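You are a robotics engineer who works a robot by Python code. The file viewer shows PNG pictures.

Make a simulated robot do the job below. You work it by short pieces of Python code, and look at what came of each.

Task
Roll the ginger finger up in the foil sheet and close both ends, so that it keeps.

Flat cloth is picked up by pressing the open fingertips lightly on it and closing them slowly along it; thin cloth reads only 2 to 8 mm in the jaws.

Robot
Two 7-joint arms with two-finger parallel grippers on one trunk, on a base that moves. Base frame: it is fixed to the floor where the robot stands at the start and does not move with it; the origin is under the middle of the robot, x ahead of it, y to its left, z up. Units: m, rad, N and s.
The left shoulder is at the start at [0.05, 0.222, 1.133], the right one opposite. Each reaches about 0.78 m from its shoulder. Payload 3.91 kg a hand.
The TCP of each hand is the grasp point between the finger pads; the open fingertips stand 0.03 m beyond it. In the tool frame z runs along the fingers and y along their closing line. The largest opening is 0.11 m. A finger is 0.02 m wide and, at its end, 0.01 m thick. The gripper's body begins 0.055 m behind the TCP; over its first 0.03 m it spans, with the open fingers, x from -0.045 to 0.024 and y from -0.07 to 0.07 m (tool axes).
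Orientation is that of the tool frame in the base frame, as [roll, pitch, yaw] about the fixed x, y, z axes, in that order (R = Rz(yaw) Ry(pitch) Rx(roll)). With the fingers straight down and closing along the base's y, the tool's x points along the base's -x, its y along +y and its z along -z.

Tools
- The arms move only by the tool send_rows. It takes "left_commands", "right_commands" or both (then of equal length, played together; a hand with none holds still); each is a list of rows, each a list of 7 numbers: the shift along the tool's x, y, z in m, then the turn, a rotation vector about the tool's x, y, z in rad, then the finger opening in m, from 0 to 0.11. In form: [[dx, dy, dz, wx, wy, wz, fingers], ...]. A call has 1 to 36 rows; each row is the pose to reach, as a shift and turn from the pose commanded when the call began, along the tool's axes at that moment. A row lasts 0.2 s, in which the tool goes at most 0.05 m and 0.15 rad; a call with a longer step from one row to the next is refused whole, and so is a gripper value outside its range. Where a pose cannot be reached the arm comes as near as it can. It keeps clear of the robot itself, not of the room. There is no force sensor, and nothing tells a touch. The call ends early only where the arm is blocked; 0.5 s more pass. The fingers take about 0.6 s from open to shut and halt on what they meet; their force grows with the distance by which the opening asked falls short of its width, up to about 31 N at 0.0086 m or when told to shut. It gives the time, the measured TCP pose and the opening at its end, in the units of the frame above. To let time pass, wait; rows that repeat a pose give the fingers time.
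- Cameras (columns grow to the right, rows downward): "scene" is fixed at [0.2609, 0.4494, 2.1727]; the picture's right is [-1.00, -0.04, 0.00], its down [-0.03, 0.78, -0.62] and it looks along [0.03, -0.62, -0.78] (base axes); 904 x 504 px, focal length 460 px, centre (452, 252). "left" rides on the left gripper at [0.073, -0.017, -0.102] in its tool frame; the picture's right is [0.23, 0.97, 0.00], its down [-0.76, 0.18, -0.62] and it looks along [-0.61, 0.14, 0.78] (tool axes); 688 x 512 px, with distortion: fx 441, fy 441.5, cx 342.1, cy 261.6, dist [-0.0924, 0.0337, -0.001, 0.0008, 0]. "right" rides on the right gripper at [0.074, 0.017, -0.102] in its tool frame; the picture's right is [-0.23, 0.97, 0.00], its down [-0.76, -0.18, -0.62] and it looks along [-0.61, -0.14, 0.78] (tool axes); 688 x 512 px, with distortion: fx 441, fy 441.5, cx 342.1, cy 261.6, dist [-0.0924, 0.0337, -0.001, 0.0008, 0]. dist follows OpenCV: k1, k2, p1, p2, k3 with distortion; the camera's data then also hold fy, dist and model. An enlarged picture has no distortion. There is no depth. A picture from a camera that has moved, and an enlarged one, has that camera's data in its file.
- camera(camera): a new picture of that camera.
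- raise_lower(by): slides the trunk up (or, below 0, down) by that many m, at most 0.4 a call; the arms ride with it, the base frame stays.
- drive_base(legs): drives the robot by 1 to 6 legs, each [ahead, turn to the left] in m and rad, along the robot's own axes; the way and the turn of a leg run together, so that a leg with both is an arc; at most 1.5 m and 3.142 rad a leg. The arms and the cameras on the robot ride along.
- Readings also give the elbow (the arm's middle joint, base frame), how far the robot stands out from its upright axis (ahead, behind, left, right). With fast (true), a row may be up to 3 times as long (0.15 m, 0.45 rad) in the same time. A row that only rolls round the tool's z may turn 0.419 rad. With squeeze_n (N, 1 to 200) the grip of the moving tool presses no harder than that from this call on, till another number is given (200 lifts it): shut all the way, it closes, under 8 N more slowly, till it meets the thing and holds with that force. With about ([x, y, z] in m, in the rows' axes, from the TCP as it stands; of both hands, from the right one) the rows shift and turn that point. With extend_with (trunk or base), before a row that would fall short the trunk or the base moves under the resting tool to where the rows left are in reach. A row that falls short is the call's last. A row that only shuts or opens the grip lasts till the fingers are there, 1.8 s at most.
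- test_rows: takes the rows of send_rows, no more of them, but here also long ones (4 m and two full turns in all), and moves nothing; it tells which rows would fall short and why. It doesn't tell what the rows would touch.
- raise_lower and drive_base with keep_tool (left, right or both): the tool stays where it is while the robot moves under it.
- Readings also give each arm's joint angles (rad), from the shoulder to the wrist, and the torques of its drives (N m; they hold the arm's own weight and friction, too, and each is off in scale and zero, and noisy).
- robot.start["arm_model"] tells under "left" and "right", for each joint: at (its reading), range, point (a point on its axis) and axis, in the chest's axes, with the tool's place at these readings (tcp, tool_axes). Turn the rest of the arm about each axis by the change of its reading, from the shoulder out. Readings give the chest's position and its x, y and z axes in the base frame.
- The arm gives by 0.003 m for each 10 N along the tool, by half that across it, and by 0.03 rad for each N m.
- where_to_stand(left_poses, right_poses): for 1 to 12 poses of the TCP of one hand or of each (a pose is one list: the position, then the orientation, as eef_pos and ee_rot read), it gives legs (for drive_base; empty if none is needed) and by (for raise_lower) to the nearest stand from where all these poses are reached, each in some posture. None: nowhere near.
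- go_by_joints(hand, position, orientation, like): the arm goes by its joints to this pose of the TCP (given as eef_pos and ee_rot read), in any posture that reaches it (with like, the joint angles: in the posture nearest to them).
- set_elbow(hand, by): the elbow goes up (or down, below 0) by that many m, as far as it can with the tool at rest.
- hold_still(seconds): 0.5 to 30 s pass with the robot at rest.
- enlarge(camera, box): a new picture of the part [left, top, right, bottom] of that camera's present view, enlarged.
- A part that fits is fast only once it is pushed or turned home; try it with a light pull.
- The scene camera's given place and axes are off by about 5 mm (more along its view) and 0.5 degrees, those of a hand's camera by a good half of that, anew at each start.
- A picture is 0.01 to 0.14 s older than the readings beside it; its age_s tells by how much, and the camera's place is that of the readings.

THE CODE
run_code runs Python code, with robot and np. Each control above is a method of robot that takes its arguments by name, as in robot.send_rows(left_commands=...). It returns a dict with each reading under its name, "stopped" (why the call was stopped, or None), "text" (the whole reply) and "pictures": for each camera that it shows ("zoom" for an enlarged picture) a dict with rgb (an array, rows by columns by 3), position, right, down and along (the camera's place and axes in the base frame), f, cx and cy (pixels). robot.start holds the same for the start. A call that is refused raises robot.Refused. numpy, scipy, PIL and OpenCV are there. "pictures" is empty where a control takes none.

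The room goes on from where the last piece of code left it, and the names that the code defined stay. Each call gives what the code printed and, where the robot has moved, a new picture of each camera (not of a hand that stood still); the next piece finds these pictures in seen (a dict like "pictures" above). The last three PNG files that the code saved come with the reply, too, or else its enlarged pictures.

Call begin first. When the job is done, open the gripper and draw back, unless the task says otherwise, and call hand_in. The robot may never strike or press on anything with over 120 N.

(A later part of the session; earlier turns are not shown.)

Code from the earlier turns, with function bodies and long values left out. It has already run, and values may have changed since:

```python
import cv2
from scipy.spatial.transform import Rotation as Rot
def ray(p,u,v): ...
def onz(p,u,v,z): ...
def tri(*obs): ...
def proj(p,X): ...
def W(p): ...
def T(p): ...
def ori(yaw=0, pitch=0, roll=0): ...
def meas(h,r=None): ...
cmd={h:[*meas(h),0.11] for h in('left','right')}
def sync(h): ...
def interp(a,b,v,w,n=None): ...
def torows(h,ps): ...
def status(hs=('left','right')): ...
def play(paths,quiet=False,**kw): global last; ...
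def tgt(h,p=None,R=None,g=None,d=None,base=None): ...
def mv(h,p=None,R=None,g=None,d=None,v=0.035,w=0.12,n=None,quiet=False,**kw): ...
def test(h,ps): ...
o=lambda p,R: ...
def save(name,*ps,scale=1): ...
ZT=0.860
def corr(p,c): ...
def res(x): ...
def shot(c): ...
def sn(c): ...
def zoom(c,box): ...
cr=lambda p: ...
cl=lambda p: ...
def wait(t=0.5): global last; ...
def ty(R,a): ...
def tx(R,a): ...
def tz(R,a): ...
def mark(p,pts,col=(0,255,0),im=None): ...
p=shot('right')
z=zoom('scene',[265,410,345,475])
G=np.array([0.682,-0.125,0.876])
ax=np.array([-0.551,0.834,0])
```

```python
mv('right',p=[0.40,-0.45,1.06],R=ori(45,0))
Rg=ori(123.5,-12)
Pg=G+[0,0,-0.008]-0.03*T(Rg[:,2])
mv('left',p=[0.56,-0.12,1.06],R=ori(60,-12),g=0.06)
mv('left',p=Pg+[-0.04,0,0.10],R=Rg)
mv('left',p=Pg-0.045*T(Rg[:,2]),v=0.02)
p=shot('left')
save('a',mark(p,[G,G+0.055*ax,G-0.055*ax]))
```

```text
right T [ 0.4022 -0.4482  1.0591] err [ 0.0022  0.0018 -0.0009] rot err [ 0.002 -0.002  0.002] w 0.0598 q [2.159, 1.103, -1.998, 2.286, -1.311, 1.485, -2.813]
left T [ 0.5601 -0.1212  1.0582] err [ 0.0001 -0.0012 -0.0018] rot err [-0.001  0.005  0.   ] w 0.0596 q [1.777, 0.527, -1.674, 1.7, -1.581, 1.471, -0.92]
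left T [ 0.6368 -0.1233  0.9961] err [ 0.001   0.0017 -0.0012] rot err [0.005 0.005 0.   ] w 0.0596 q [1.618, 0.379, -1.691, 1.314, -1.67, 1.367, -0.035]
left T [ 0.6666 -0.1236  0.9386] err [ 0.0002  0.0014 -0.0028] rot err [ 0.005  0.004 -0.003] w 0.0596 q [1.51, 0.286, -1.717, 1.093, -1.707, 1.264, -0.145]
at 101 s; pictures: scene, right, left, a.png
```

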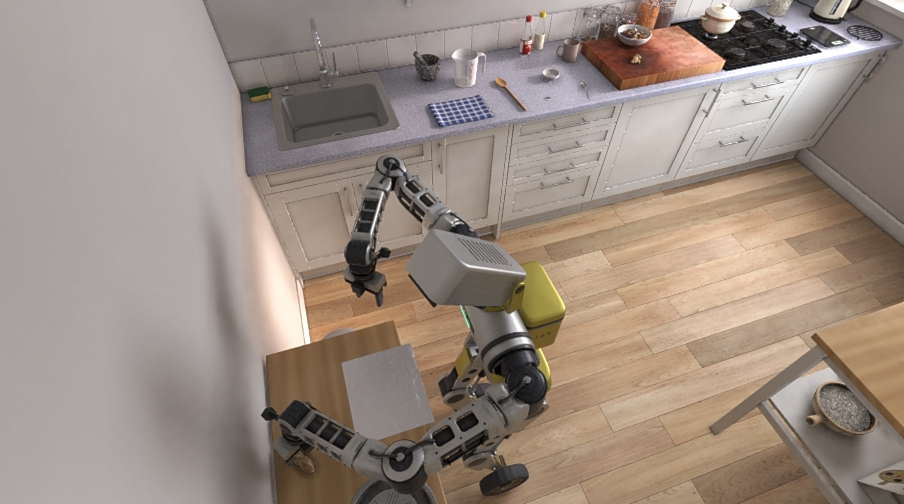

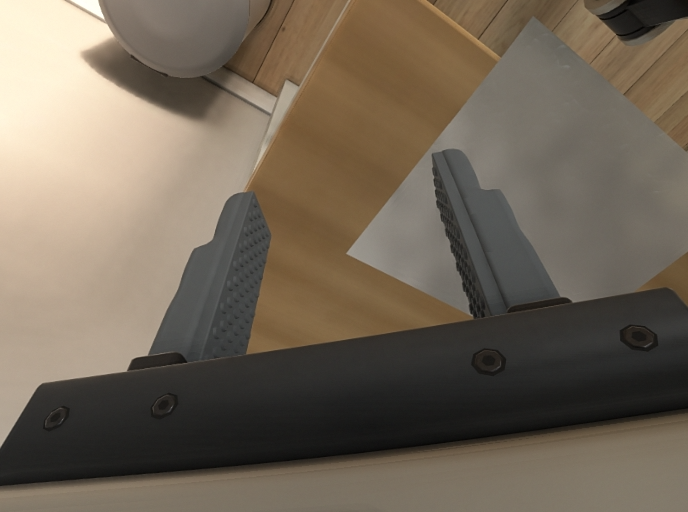

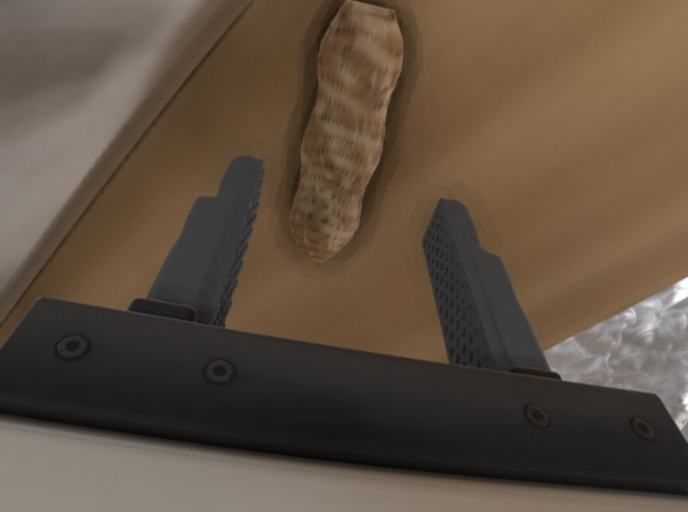

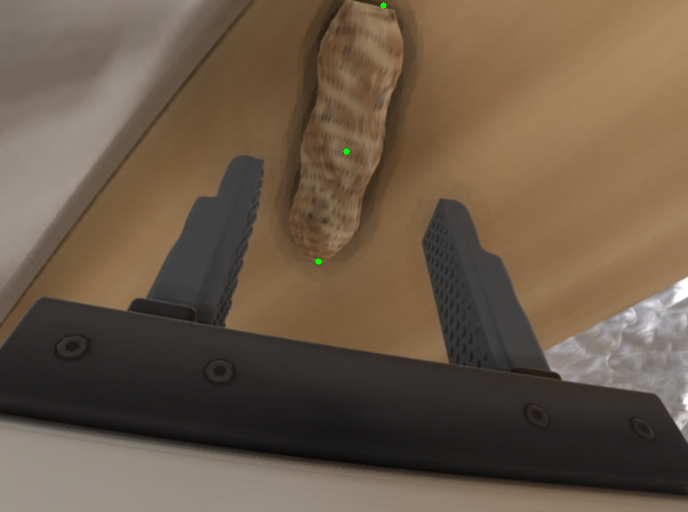

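```python
mv('left',p=Pg+[0.001,0,0.001],g=0.052,v=0.012)
mv('left',g=0.0,n=1,squeeze_n=15)
mv('left',n=3)
a=shot('left')
mv('left',d=[-0.01,0,0.04],v=0.012)
mv('left',d=[-0.08,-0.04,0.04],v=0.025)
save('a',a)
```

```text
left T [ 0.6758 -0.1243  0.8973] err [-0.001   0.0007 -0.001 ] rot err [ 0.003  0.001 -0.007] w 0.0518 q [1.431, 0.227, -1.731, 0.96, -1.73, 1.187, -0.201]
left T [ 0.6762 -0.1241  0.8972] err [-0.0006  0.0009 -0.0011] rot err [ 0.003  0.001 -0.007] w 0.0336 q [1.431, 0.227, -1.731, 0.96, -1.73, 1.185, -0.201]
left T [ 0.6762 -0.1241  0.8972] err [-0.0006  0.0009 -0.0011] rot err [ 0.003  0.001 -0.007] w 0.0334 q [1.431, 0.227, -1.731, 0.96, -1.73, 1.185, -0.201]
left T [ 0.6663 -0.1236  0.9366] err [-0.0005  0.0014 -0.0017] rot err [ 0.003  0.001 -0.007] w 0.0334 q [1.504, 0.286, -1.714, 1.098, -1.716, 1.258, -0.14]
left T [ 0.5885 -0.1642  0.9772] err [ 0.0018  0.0008 -0.0011] rot err [ 0.003  0.001 -0.005] w 0.0334 q [1.628, 0.349, -1.752, 1.503, -1.703, 1.333, 0.192]
at 107 s; pictures: scene, left, a.png
```

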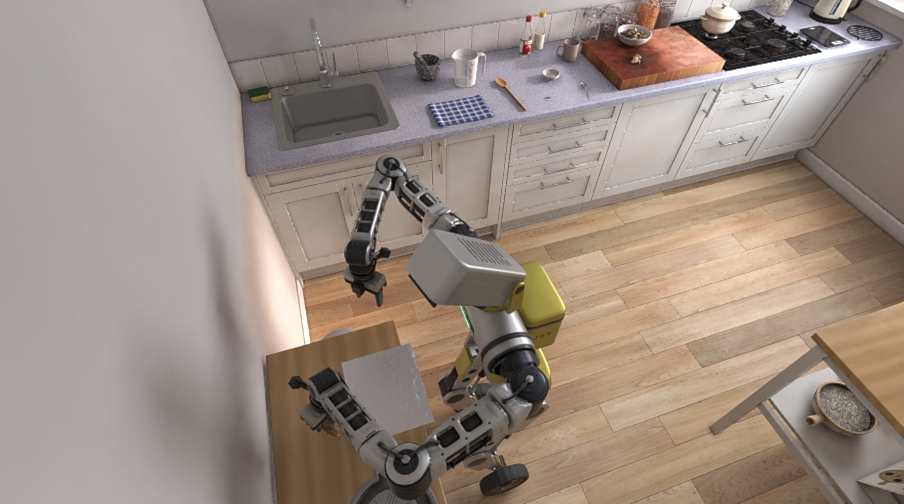

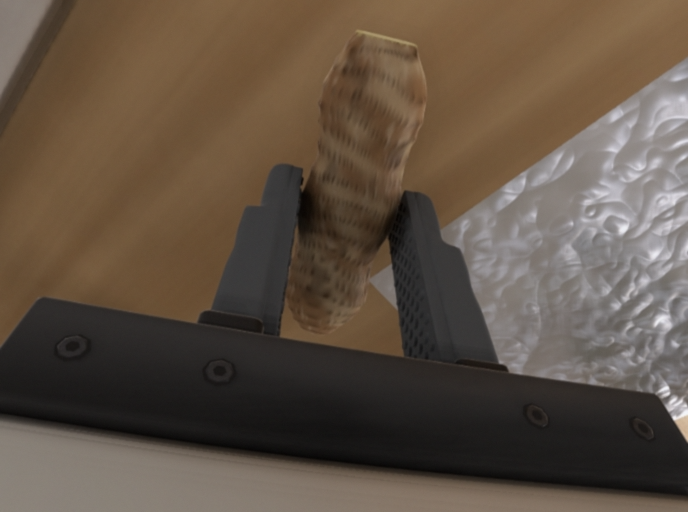

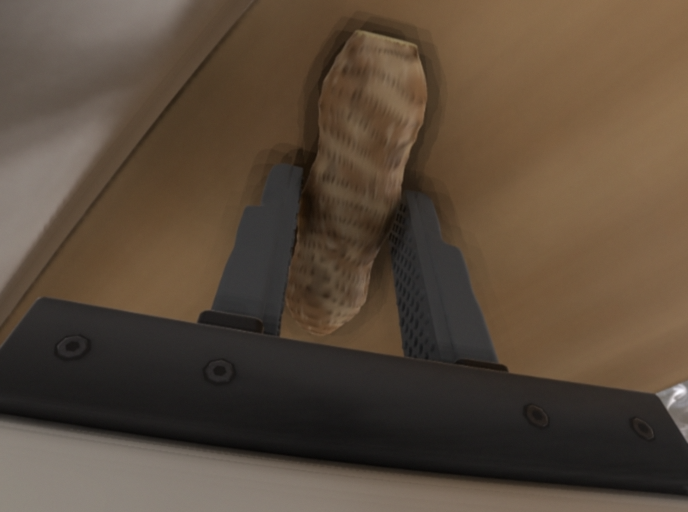

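```python
e1=T(onz(a,386,46,0.877));e2=T(onz(a,320,326,0.877));print(e1,e2,np.linalg.norm(e1-e2))
Gc=(e1+e2)/2;dv=e2-e1;ang=np.rad2deg(np.arctan2(-dv[0],dv[1]));print(Gc,ang)
off=np.array([0.6762,-0.1241,0.8972])-Gc
Rz=Rot.from_euler('z',-ang,degrees=True).as_matrix()
Rp=Rz@Rg
Pp=np.array([0.386,-0.233,0.877])+Rz@off
print(Pp)
mv('left',p=Pp+[0,0,0.04],R=Rp,v=0.025)
p=shot('left')
print('nr',T(onz(sn('right'),532,15,ZT)),'fr',T(onz(sn('right'),346,254,ZT)))
mv('left',p=Pp+[0,0,0.002],v=0.008)
```

```text
[ 0.7128 -0.1671  0.877 ] [ 0.6537 -0.0836  0.877 ] 0.10227403757643536
[ 0.6833 -0.1253  0.877 ] 35.25654259584362
[ 0.3809 -0.2279  0.8972]
left T [ 0.3806 -0.2274  0.9366] err [-0.0003  0.0005 -0.0006] rot err [ 0.001 -0.003  0.002] w 0.0334 q [1.555, 0.288, -1.826, 2.164, -1.941, 1.311, 0.342]
nr [ 0.3099 -0.3658  0.86  ] fr [ 0.5304 -0.3644  0.86  ]
left T [ 0.3809 -0.2271  0.9012] err [0.     0.0008 0.002 ] rot err [ 0.001 -0.001  0.004] w 0.0334 q [1.482, 0.278, -1.894, 2.119, -2.044, 1.269, 0.347]
at 110 s; pictures: scene, left
```

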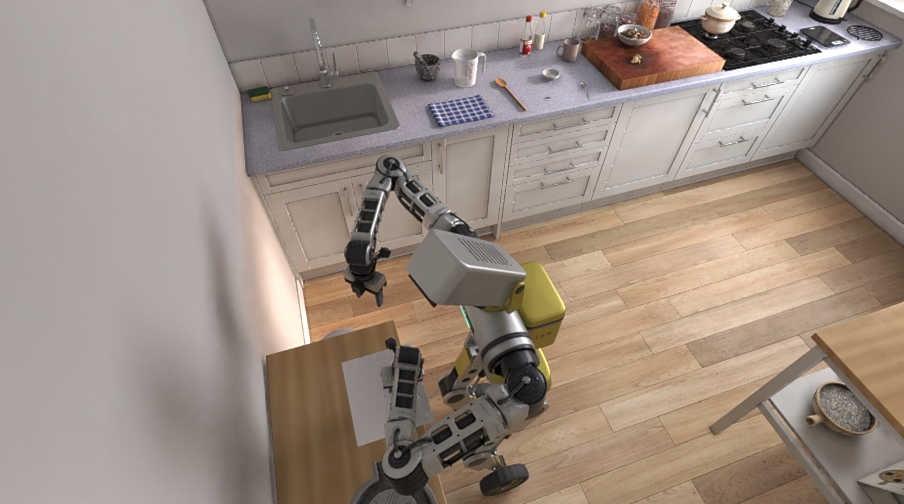

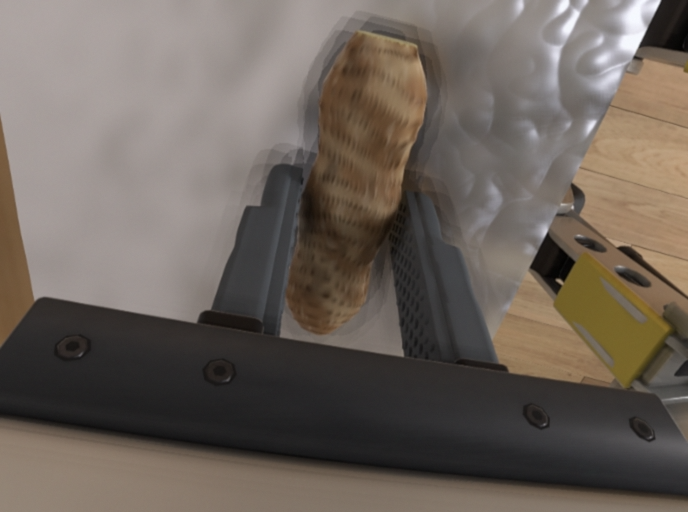

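```python
mv('left',d=[0,-0.002,-0.001],n=2)
mv('left',g=0.033,n=1)
mv('left',g=0.048,n=4)
mv('left',d=[-0.003,0,0.04],v=0.012)
mv('left',p=[0.385,-0.215,1.05],R=ori(90,0),g=0.11)
z=zoom('scene',[320,330,460,455])
```

```text
left T [ 0.3821 -0.2295  0.8973] err [ 0.0011  0.0004 -0.0009] rot err [ 0.    -0.     0.006] w 0.0334 q [1.473, 0.269, -1.897, 2.108, -2.049, 1.265, 0.347]
left T [ 0.3822 -0.2295  0.8978] err [ 0.0012  0.0004 -0.0004] rot err [ 0.002 -0.    -0.002] w 0.034 q [1.475, 0.269, -1.897, 2.108, -2.047, 1.265, 0.34]
left T [ 0.3821 -0.2296  0.8977] err [ 0.0012  0.0003 -0.0005] rot err [ 0.002 -0.    -0.002] w 0.0478 q [1.475, 0.269, -1.897, 2.108, -2.047, 1.265, 0.34]
left T [ 0.3778 -0.2299  0.9383] err [-0.0001  0.      0.0001] rot err [ 0.001 -0.    -0.002] w 0.0478 q [1.552, 0.278, -1.827, 2.161, -1.944, 1.311, 0.346]
left T [ 0.387  -0.2143  1.0474] err [ 0.002   0.0007 -0.0026] rot err [ 0.001  0.004 -0.005] w 0.11 q [1.737, 0.302, -1.574, 2.039, -1.407, 1.541, 0.155]
at 116 s; pictures: scene, left, 141_zoom.png
```

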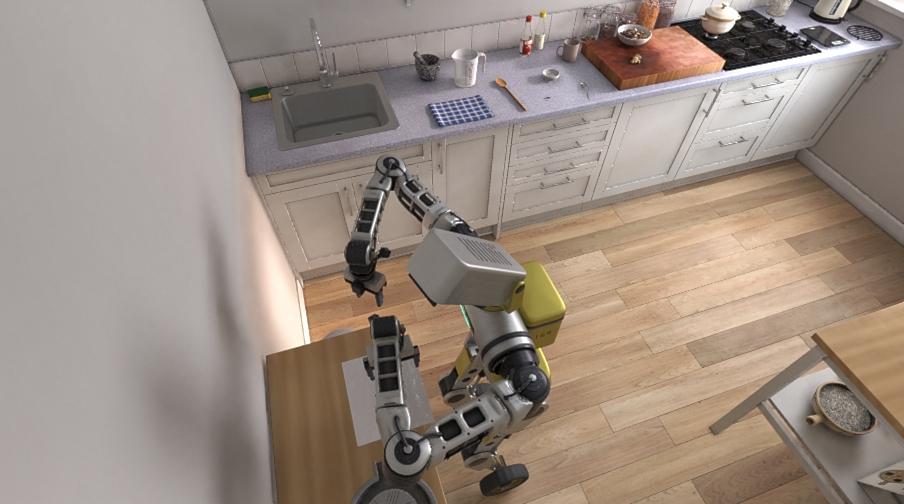

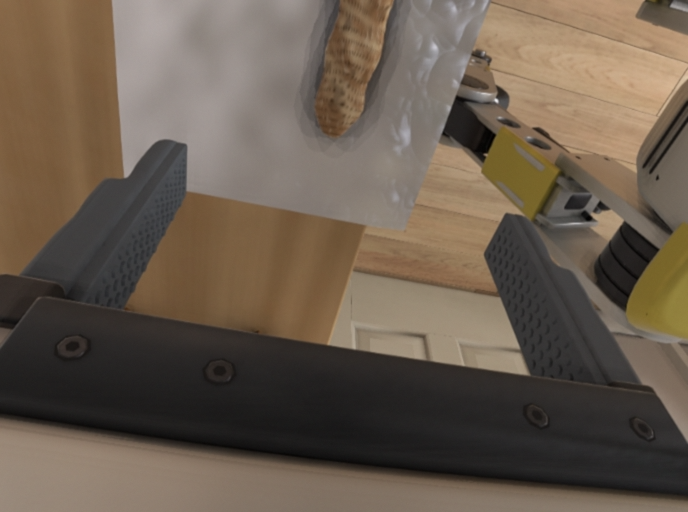

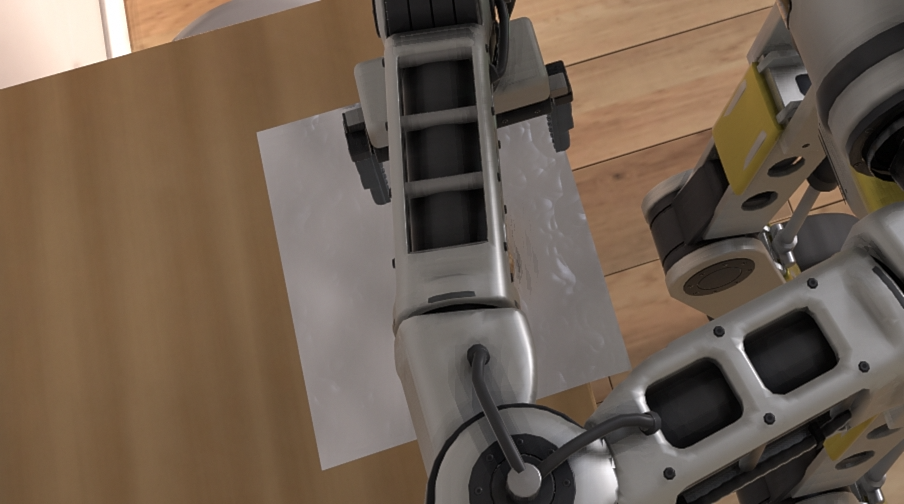

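```python
mv('left',p=[0.42,-0.12,1.08],R=ori(90,0))
last=robot.drive_base(legs=[[-0.09,0]]);print(last['stopped'])
x,y,hd=last['robot x, y, heading'];print(T([x,y,0]),np.rad2deg(hd))
sync('left');sync('right');status()
def tipP(tip,R,depth=0.03): return np.array(tip,float)-depth*T(R[:,2])
for yaw,roll in [(60,55),(75,60),(90,60)]:
    test('right',interp(cmd['right'],tgt('right',[0.40,-0.48,0.95],ori(yaw,0,roll)),0.1,0.3))
st=cmd['left'];path=[]
for tip,pi in [([0.27,-0.233,0.93],-50),([0.29,-0.233,0.862],-50),([0.327,-0.233,0.862],-50),([0.365,-0.233,0.91],0),([0.39,-0.233,0.91],30),([0.40,-0.233,0.90],45)]:
    R=ori(90,pi);t=tgt('left',tipP(tip,R),R);path+=interp(st,t,0.1,0.3);st=t;print(len(path))
test('left',path)
```

```text
left T [ 0.4196 -0.1183  1.0803] err [-0.0004  0.0017  0.0003] rot err [-0.001  0.004 -0.005] w 0.11 q [1.796, 0.646, -1.538, 2.1, -1.328, 1.625, -0.113]
None
[-0.0113 -0.2195  0.    ] 21.25673419935354
left T [ 0.331  -0.1181  1.0794] err [0. 0. 0.] rot err [0. 0. 0.] w 0.11 q [1.796, 0.644, -1.539, 2.1, -1.33, 1.625, -0.113]
right T [ 0.3099 -0.4504  1.0596] err [0. 0. 0.] rot err [0. 0. 0.] w 0.0598 q [2.171, 1.1, -2.021, 2.286, -1.311, 1.473, -2.812]
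right hand would fall short: row 1, 2, 3, 4 (row 1: joint 7 at its end (1 is at the shoulder); short by 0.007 m and 0.052 rad; another posture of the arm reaches the last pose; with extend_with the robot looks for a place from which the rows are in reach)
right hand would fall short: row 1, 2, 3, 4 (row 1: joint 7 at its end (1 is at the shoulder); short by 0.011 m and 0.087 rad; another posture of the arm reaches the last pose; with extend_with the robot looks for a place from which the rows are in reach)
right hand would fall short: row 1, 2, 3, 4, 5 (row 1: joint 7 at its end (1 is at the shoulder); short by 0.006 m and 0.052 rad; another posture of the arm reaches the last pose; with extend_with the robot looks for a place from which the rows are in reach)
3
4
5
8
10
11
left hand would fall short: row 4, 5 (row 4: the arm would meet the robot's body; short by 0.057 m and 0.0 rad; another posture of the arm reaches the last pose; with extend_with the robot looks for a place from which the rows are in reach)
at 118 s; pictures: scene, right, left
```

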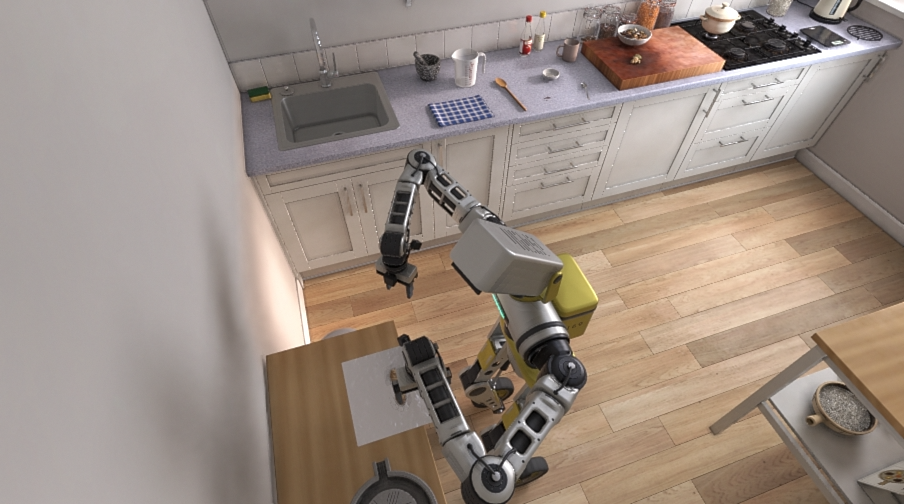

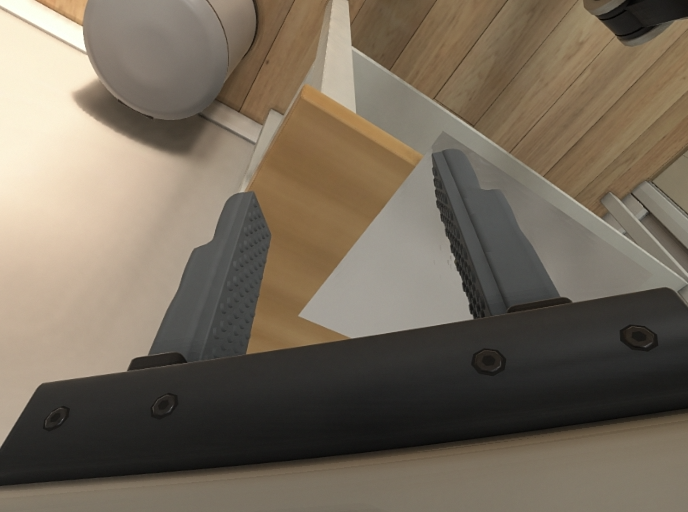

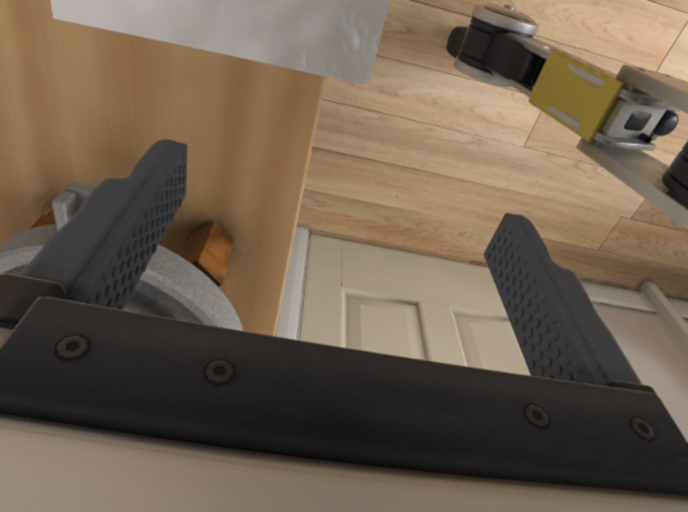

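```python
def drive(a,t=0,**kw):
    global last
    last=robot.drive_base(legs=[[a,t]],**kw);print(last['stopped'])
    x,y,hd=last['robot x, y, heading'];print('base',T([x,y,0]),np.rad2deg(hd))
    sync('left');sync('right')
def chain(h,ts,v=0.1,w=0.3):
    st=cmd[h];path=[]
    for t in ts:
        path+=interp(st,t,v,w);st=t
    return path
drive(-0.07)
mv('left',p=[0.33,-0.233,1.0],R=ori(90,-20),g=0.04)
ts=[]
for tip,pi in [([0.29,-0.233,0.93],-50),([0.29,-0.233,0.862],-50),([0.327,-0.233,0.862],-50),([0.365,-0.233,0.91],0),([0.39,-0.233,0.91],30),([0.40,-0.233,0.90],45)]:
    R=ori(90,pi);ts.append(tgt('left',tipP(tip,R),R))
print([len(chain('left',ts[:i+1])) for i in range(len(ts))])
test('left',chain('left',ts))
ts=[tgt('right',[0.33,-0.52,1.05],ori(-45,0,20),0.11),tgt('right',[0.37,-0.54,1.0],ori(-90,0,70),0.11),tgt('right',[0.38,-0.52,0.90],ori(-90,0,98),0.11)]
print([len(chain('right',ts[:i+1])) for i in range(len(ts))])
test('right',chain('right',ts))
```

```text
None
base [-0.0773 -0.2186  0.    ] 21.084846860814295
left T [ 0.3281 -0.2355  0.9988] err [-0.0019 -0.0025 -0.0012] rot err [ 0.001  0.    -0.   ] w 0.075 q [1.676, 0.23, -1.726, 1.874, -1.862, 1.447, 0.115]
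[2, 3, 4, 7, 9, 10]
left hand would fall short: row 10 (row 10: the arm is stretched; short by 0.023 m and 0.279 rad; no clear posture reaches the last pose from here; it does with the base 0.1 m ahead and 0.0 to the left and the trunk moved by -0.15; with extend_with the robot looks for a place from which the rows are in reach)
[6, 10, 12]
every row is in reach
at 122 s; pictures: scene, right, left
```

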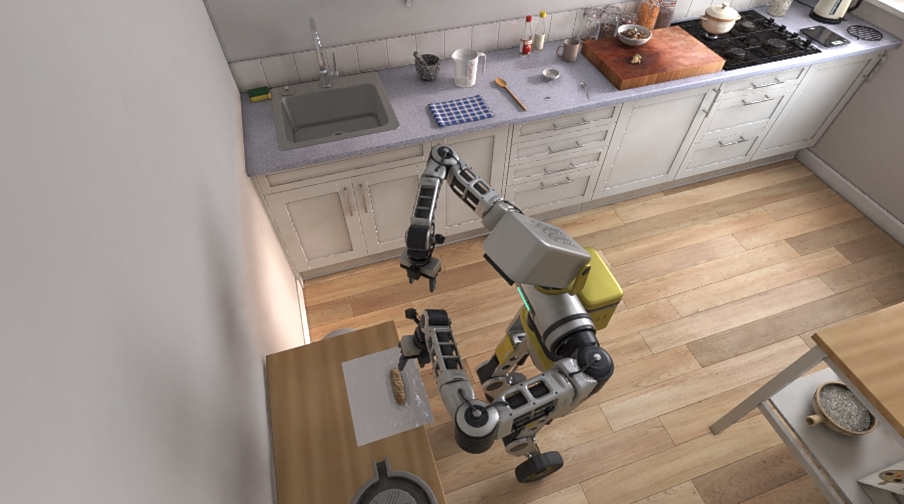

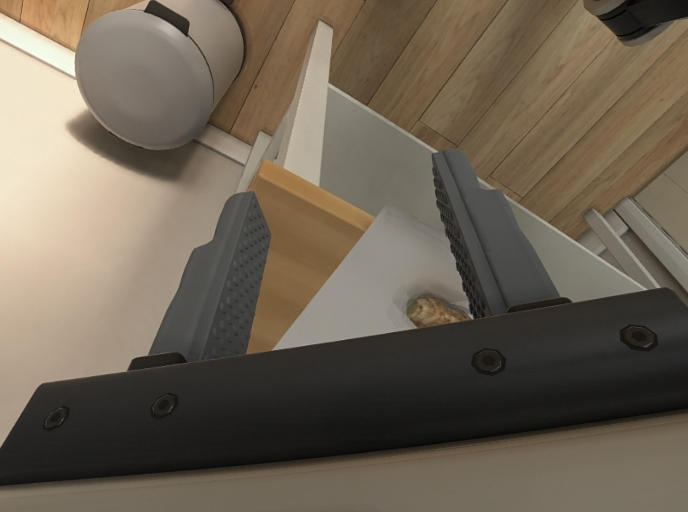

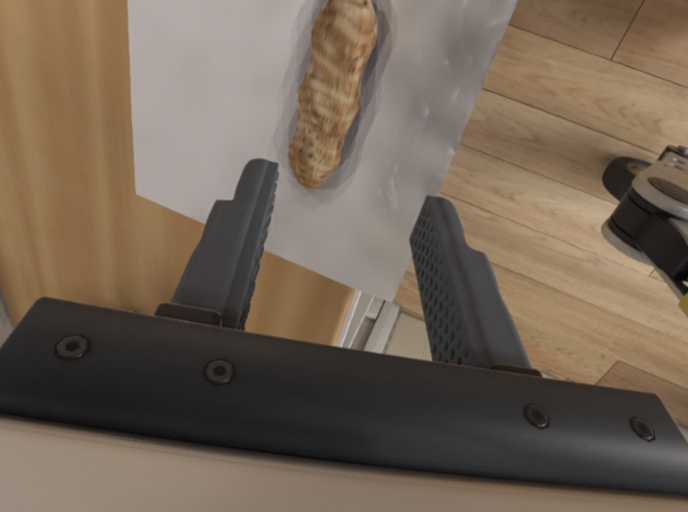

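```python
play({'right':chain('right',ts,0.035,0.12)})
R=ori(90,-50)
mv('left',p=tipP([0.29,-0.233,0.93],R),R=R,g=0.04)
mv('left',p=tipP([0.285,-0.233,0.862],R),v=0.02)
def upright(p,target,fov=0.3,size=(900,560),up=(0,0,1),grid=None):
    # re-aim picture p at a table point; fov is the width in m seen at that point
    o=np.array(p['position']);X=W(target);al=X-o;D=np.linalg.norm(al);al/=D
    rt=np.cross(al,W(up));rt/=np.linalg.norm(rt);dn=np.cross(al,rt)
    f=size[0]*D/fov
    q=dict(position=o,along=al,right=rt,down=dn,f=f,cx=size[0]/2,cy=size[1]/2)
    uu,vv=np.meshgrid(np.arange(size[0]),np.arange(size[1]))
    d=al+((uu-q['cx'])/f)[...,None]*rt+((vv-q['cy'])/f)[...,None]*dn
    m=proj(p,o+d.reshape(-1,3)).reshape(size[1],size[0],2).astype(np.float32)
    q['rgb']=cv2.remap(p['rgb'],m[...,0],m[...,1],cv2.INTER_CUBIC)
    return q
def look(c,target,fov=0.3,size=(900,560),up=(0,0,1),gain=1.0):
    p=shot(c)
    q=upright(p,target,fov,(60,int(60*size[1]/size[0])),up)
    cs=[ray(q,a,b) for a in (0,60) for b in (0,q['cy']*2)]
    uv=proj(p,np.array([o+d for o,d in cs]))
    H,Wd=p['rgb'].shape[:2]
    box=[max(0,uv[:,0].min()),max(0,uv[:,1].min()),min(Wd,uv[:,0].max()),min(H,uv[:,1].max())]
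    if box[2]-box[0]<0.7*Wd and box[3]-box[1]<0.7*H and box[2]>box[0]+10 and box[3]>box[1]+10:
        p=zoom(c,[int(b) for b in box])
    q=upright(p,target,fov,size,up)
    if gain!=1: q['rgb']=np.clip(q['rgb']*gain,0,255).astype(np.uint8)
    return q
q=look('right',[0.38,-0.26,0.89],0.26)
save('a',q)
```

```text
right T [ 0.3793 -0.5205  0.899 ] err [-0.0007 -0.0005 -0.001 ] rot err [-0.006 -0.003  0.005] w 0.11 q [0.958, 0.606, -1.864, 0.284, 0.363, 1.993, -2.232]
left T [ 0.265  -0.2351  0.9473] err [-0.002  -0.0021 -0.002 ] rot err [ 0.001 -0.006  0.002] w 0.0399 q [1.62, -0.021, -2.087, 2.175, -2.492, 1.73, 0.78]
left T [ 0.2612 -0.2356  0.8815] err [-0.0008 -0.0026  0.0002] rot err [-0.001 -0.004  0.002] w 0.0399 q [1.478, -0.075, -2.238, 2.053, -2.632, 1.686, 0.85]
at 132 s; pictures: scene, right, left, a.png
```

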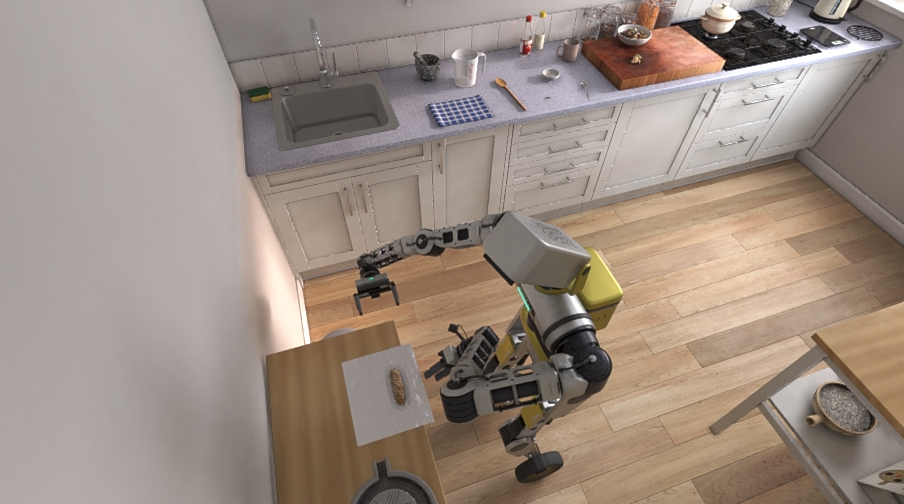

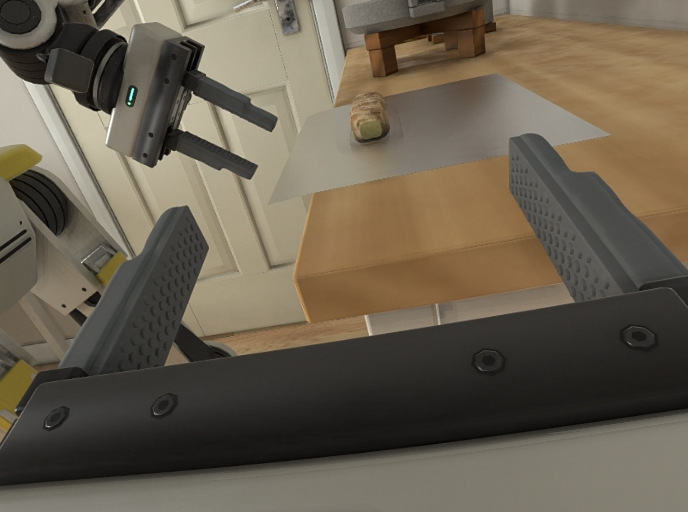

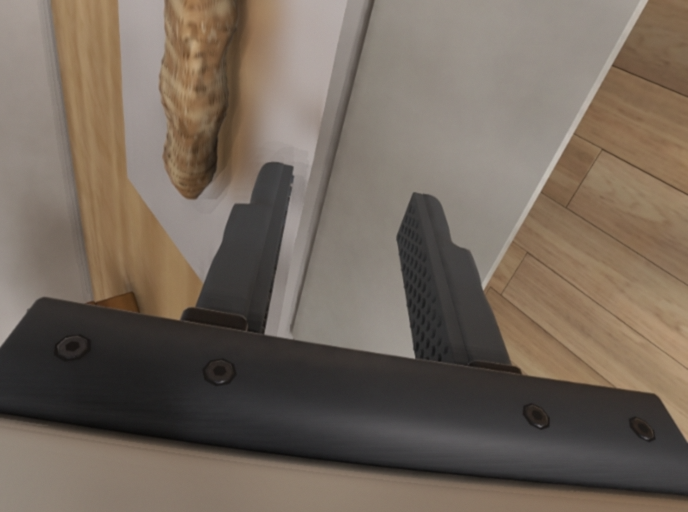

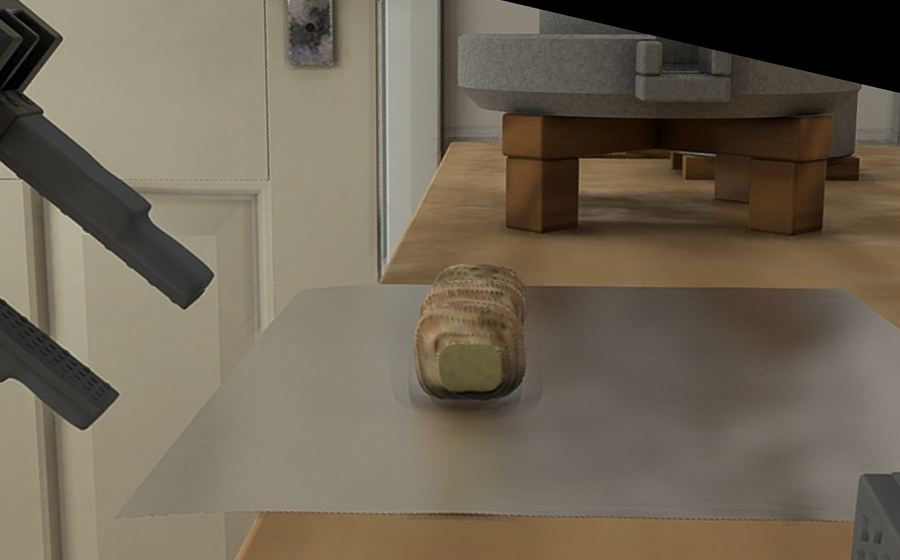

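```python
R=ori(90,-50)
mv('left',p=tipP([0.329,-0.232,0.863],R),v=0.008)
mv('left',g=0.012,n=4)
mv('left',g=0.0,n=3,squeeze_n=10)
mv('left',n=3)
q1=look('right',[0.37,-0.26,0.89],0.2,(700,500))
def invo(phi,uc=0.386,r=0.018,L=0.057,v=-0.232):
    a=np.deg2rad(phi);l=L-r*a
    return [uc-r*np.sin(a)-l*np.cos(a),v,0.861+r-r*np.cos(a)+l*np.sin(a)]
ts=[]
for phi,pi in [(15,-48),(30,-42),(45,-33)]:
    R=ori(90,pi);ts.append(tgt('left',tipP(invo(phi),R),R))
play({'left':chain('left',ts,0.005,0.05)})
q2=look('right',[0.37,-0.26,0.89],0.2,(700,500))
save('a',q1,q2)
```

```text
left T [ 0.3059 -0.2309  0.8819] err [-0.0001  0.0011 -0.0004] rot err [-0.002 -0.002  0.002] w 0.0399 q [1.524, -0.014, -2.234, 1.97, -2.635, 1.548, 0.77]
left T [ 0.3059 -0.2309  0.8819] err [-0.0001  0.0011 -0.0004] rot err [-0.002 -0.002 -0.   ] w 0.0118 q [1.524, -0.014, -2.234, 1.97, -2.635, 1.548, 0.77]
left T [ 0.306  -0.231   0.8819] err [-0.      0.001  -0.0004] rot err [-0.002 -0.002 -0.   ] w 0.0015 q [1.524, -0.014, -2.234, 1.97, -2.637, 1.548, 0.77]
left T [ 0.306  -0.231   0.8819] err [-0.      0.001  -0.0004] rot err [-0.002 -0.002 -0.   ] w 0.0015 q [1.524, -0.014, -2.234, 1.97, -2.637, 1.548, 0.77]
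left T [ 0.327  -0.2349  0.9233] err [ 0.0003 -0.0029  0.0016] rot err [-0.003  0.002  0.003] w 0.0015 q [1.66, 0.127, -2.039, 1.943, -2.232, 1.318, 0.454]
at 139 s; pictures: scene, left, a.png
```

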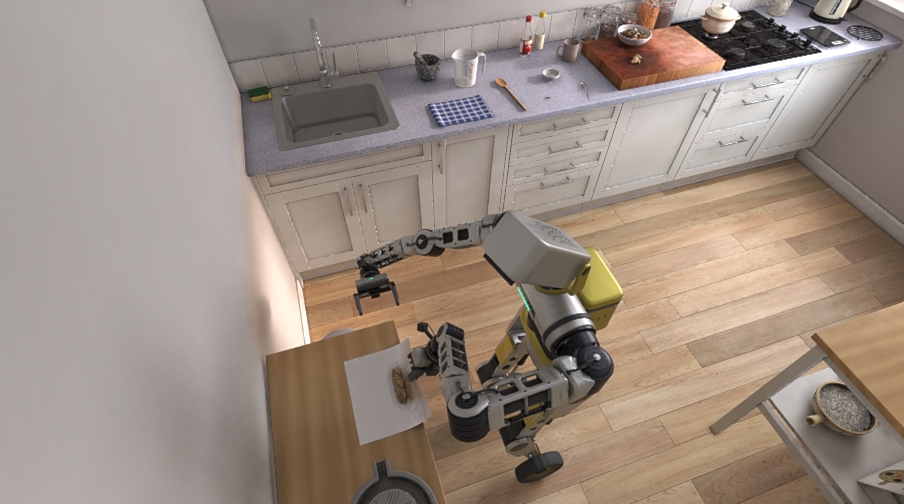

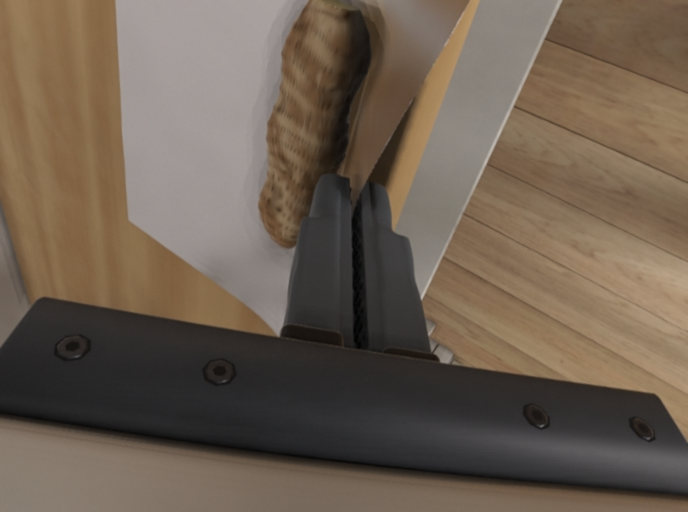

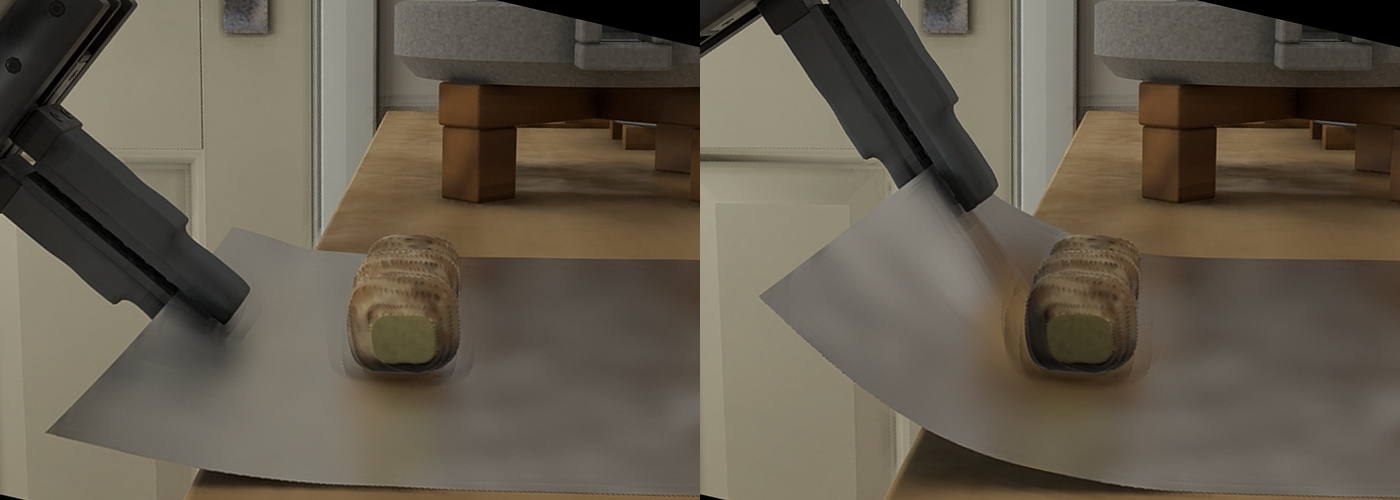

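```python
def side(fov=0.2,size=(700,500),t=[0.39,-0.26,0.89]): return look('right',t,fov,size)
def tipgo(h,lst,v=0.005,w=0.05,yaw=90,**kw):
    ts=[]
    for tip,pi in lst:
        R=ori(yaw,pi);ts.append(tgt(h,tipP(tip,R),R))
    return play({h:chain(h,ts,v,w)},**kw)
tipgo('left',[(invo(60),-22),(invo(75),-10),(invo(90),2)])
q1=side()
tipgo('left',[([0.374,-0.232,0.9055],14),([0.382,-0.232,0.906],27)])
q2=side()
save('a',q1,q2)
```

```text
left T [ 0.3688 -0.2325  0.9375] err [-0.0003 -0.0005 -0.0002] rot err [-0.003 -0.001 -0.   ] w 0.0015 q [1.595, 0.15, -1.826, 1.403, -1.47, 1.335, -0.335]
left T [ 0.3942 -0.2334  0.9319] err [-0.0015 -0.0014 -0.0008] rot err [ 0.003 -0.006 -0.   ] w 0.0015 q [1.452, -0.124, -1.749, 0.621, -1.194, 1.724, -0.824]
at 145 s; pictures: scene, left, a.png
```

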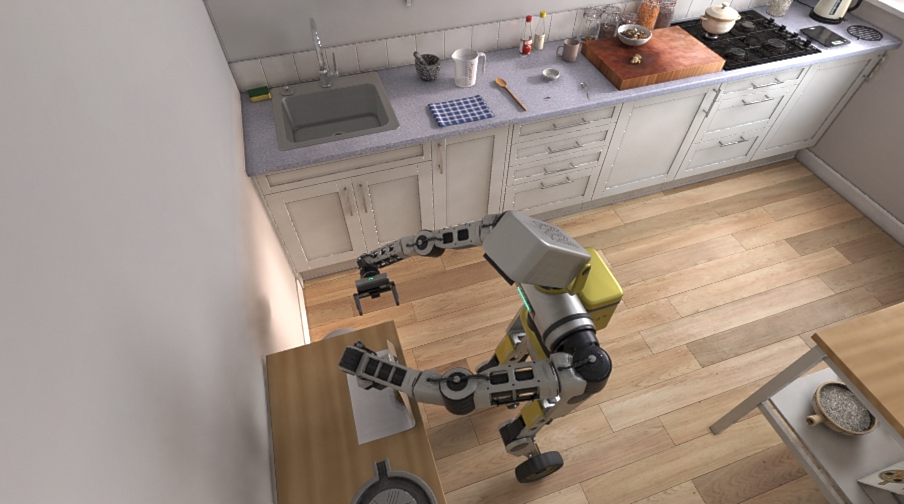

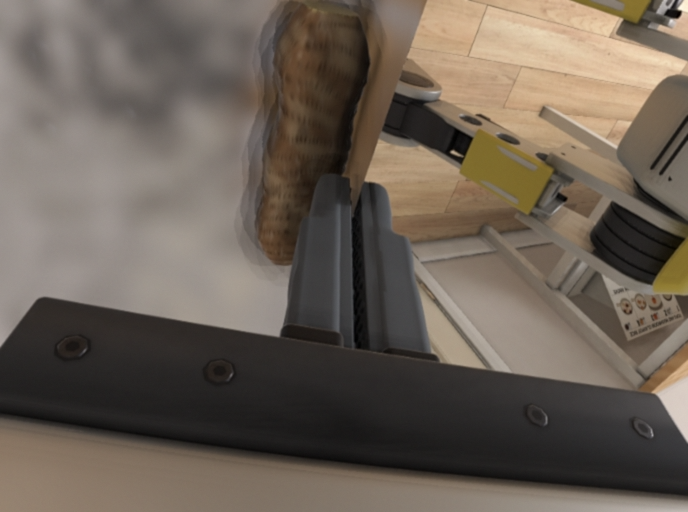

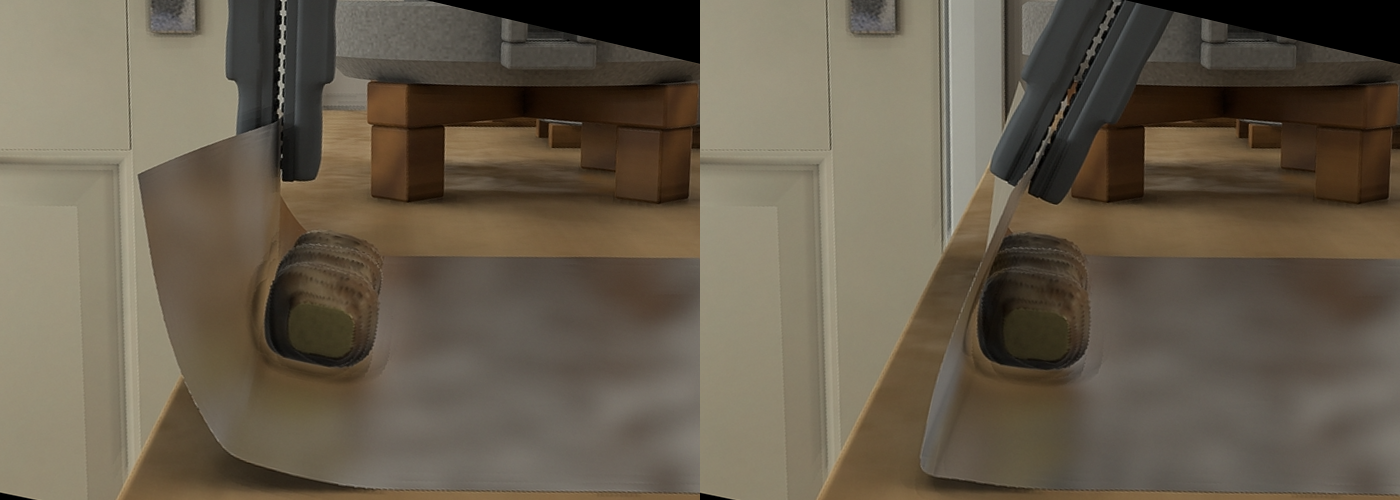

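```python
mv('left',g=0.01,n=3)
mv('left',d=[0.005,0,0.03],R=ori(90,18),v=0.006)
mv('left',p=[0.36,-0.232,1.0],R=ori(90,0),g=0.05)
q1=side()
q2=look('left',[0.38,-0.22,0.88],0.25,(700,500),up=(0,1,0))
save('a',q1,q2)
```

```text
left T [ 0.3941 -0.2333  0.932 ] err [-0.0015 -0.0013 -0.0007] rot err [-0.006 -0.004 -0.001] w 0.0101 q [1.45, -0.12, -1.745, 0.623, -1.192, 1.723, -0.826]
left T [ 0.3993 -0.2315  0.9622] err [-0.0013  0.0005 -0.0005] rot err [-0.002  0.002 -0.   ] w 0.0101 q [1.548, -0.01, -1.737, 0.89, -1.236, 1.623, -0.682]
left T [ 0.3594 -0.2325  0.998 ] err [-0.0006 -0.0005 -0.002 ] rot err [-0.001 -0.002 -0.   ] w 0.05 q [1.723, 0.183, -1.782, 1.501, -1.405, 1.4, -0.279]
at 149 s; pictures: scene, left, a.png
```

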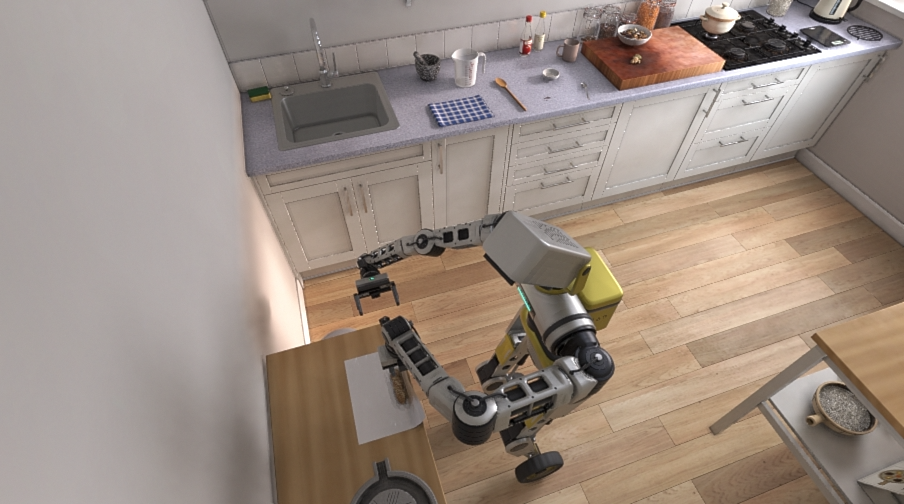

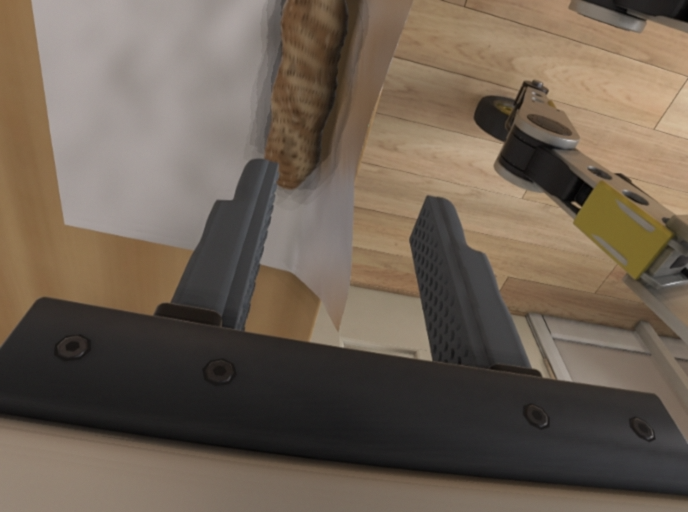

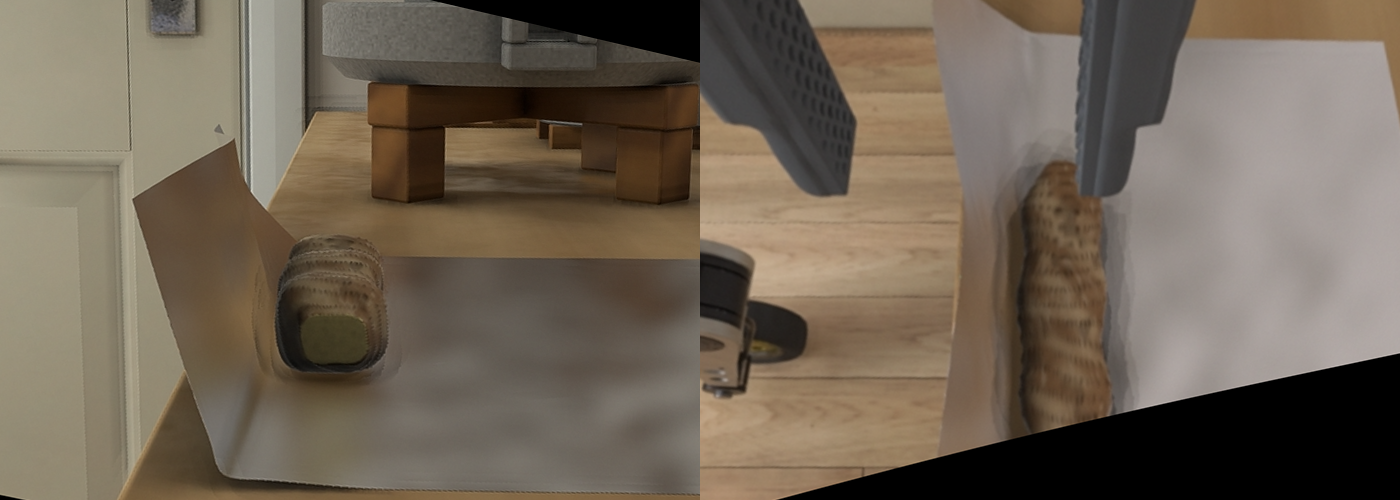

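```python
def onv(p,a,b,v):
    o,d=ray(p,a,b);o=T(o);d=T(d);return o+d*(v-o[1])/d[1]
print('corner',onv(q1,133,200,-0.364),'crease',onv(q1,224,474,-0.364),'mid edge',onv(q1,235,138,-0.232))
print('ginger back',onv(q1,277,330,-0.268),'front',onv(q1,388,325,-0.268),'top',onv(q1,333,266,-0.262),'bottom',onv(q1,333,373,-0.27),'cut',onv(q1,334,340,-0.285))
print('far edge',T(onz(q2,1385-700,42,ZT)))
def sideP(pt,R):   # TCP for the lower (-x) edge of the fingertip at pt
    return np.array(pt,float)-T(R@np.array([-0.01,0,0.03]))
for pi in (-70,-78):
    R=ori(180,pi)
    ts=[tgt('left',[0.33,-0.232,1.0],ori(150,-30)),tgt('left',sideP([0.32,-0.232,0.96],R),R),tgt('left',sideP([0.325,-0.232,0.91],R),R),tgt('left',sideP([0.39,-0.232,0.893],R),R),tgt('left',sideP([0.51,-0.232,0.88],R),R)]
    print([len(chain('left',ts[:i+1])) for i in range(len(ts))])
    test('left',chain('left',ts))
```

```text
corner [ 0.3466 -0.364   0.9196] crease [ 0.3643 -0.364   0.8606] mid edge [ 0.3549 -0.232   0.9192]
ginger back [ 0.3694 -0.268   0.8684] front [ 0.4008 -0.268   0.87  ] top [ 0.3852 -0.262   0.8857] bottom [ 0.3853 -0.27    0.8564] cut [ 0.386  -0.285   0.8699]
far edge [ 0.5296 -0.1114  0.86  ]
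[4, 7, 8, 9, 11]
every row is in reach
[4, 8, 9, 10, 12]
every row is in reach
at 149 s; pictures: scene
```

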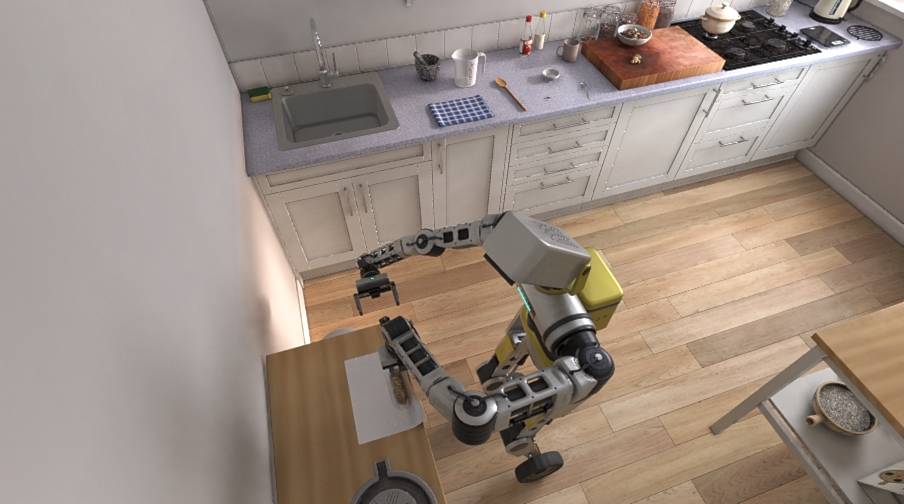

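```python
R=ori(180,-76)
ts=[tgt('left',[0.33,-0.232,1.0],ori(150,-30),0.045),tgt('left',sideP([0.32,-0.232,0.965],R),R,0.045),tgt('left',sideP([0.33,-0.232,0.912],R),R,0.045)]
play({'left':chain('left',ts,0.025,0.12)})
def palm(h,pts,pi=-76,v=0.004,vv=-0.232,**kw):
    R=ori(180,pi)
    return play({h:chain(h,[tgt(h,sideP([u,vv,z],R),R) for u,z in pts],v,0.05)},**kw)
q0=side()
palm('left',[(0.36,0.912),(0.377,0.909)])
q1=side()
save('a',q0,q1)
```

```text
left T [ 0.3041 -0.233   0.9279] err [ 0.0008 -0.001  -0.0011] rot err [-0.    -0.006 -0.006] w 0.0451 q [1.545, -0.202, -2.402, 1.983, -2.831, 1.939, 2.543]
left T [ 0.3487 -0.2318  0.9252] err [-0.0016  0.0002 -0.0008] rot err [-0.    -0.004 -0.006] w 0.0451 q [1.585, -0.166, -2.423, 1.88, -2.847, 1.78, 2.52]
at 157 s; pictures: scene, left, a.png
```

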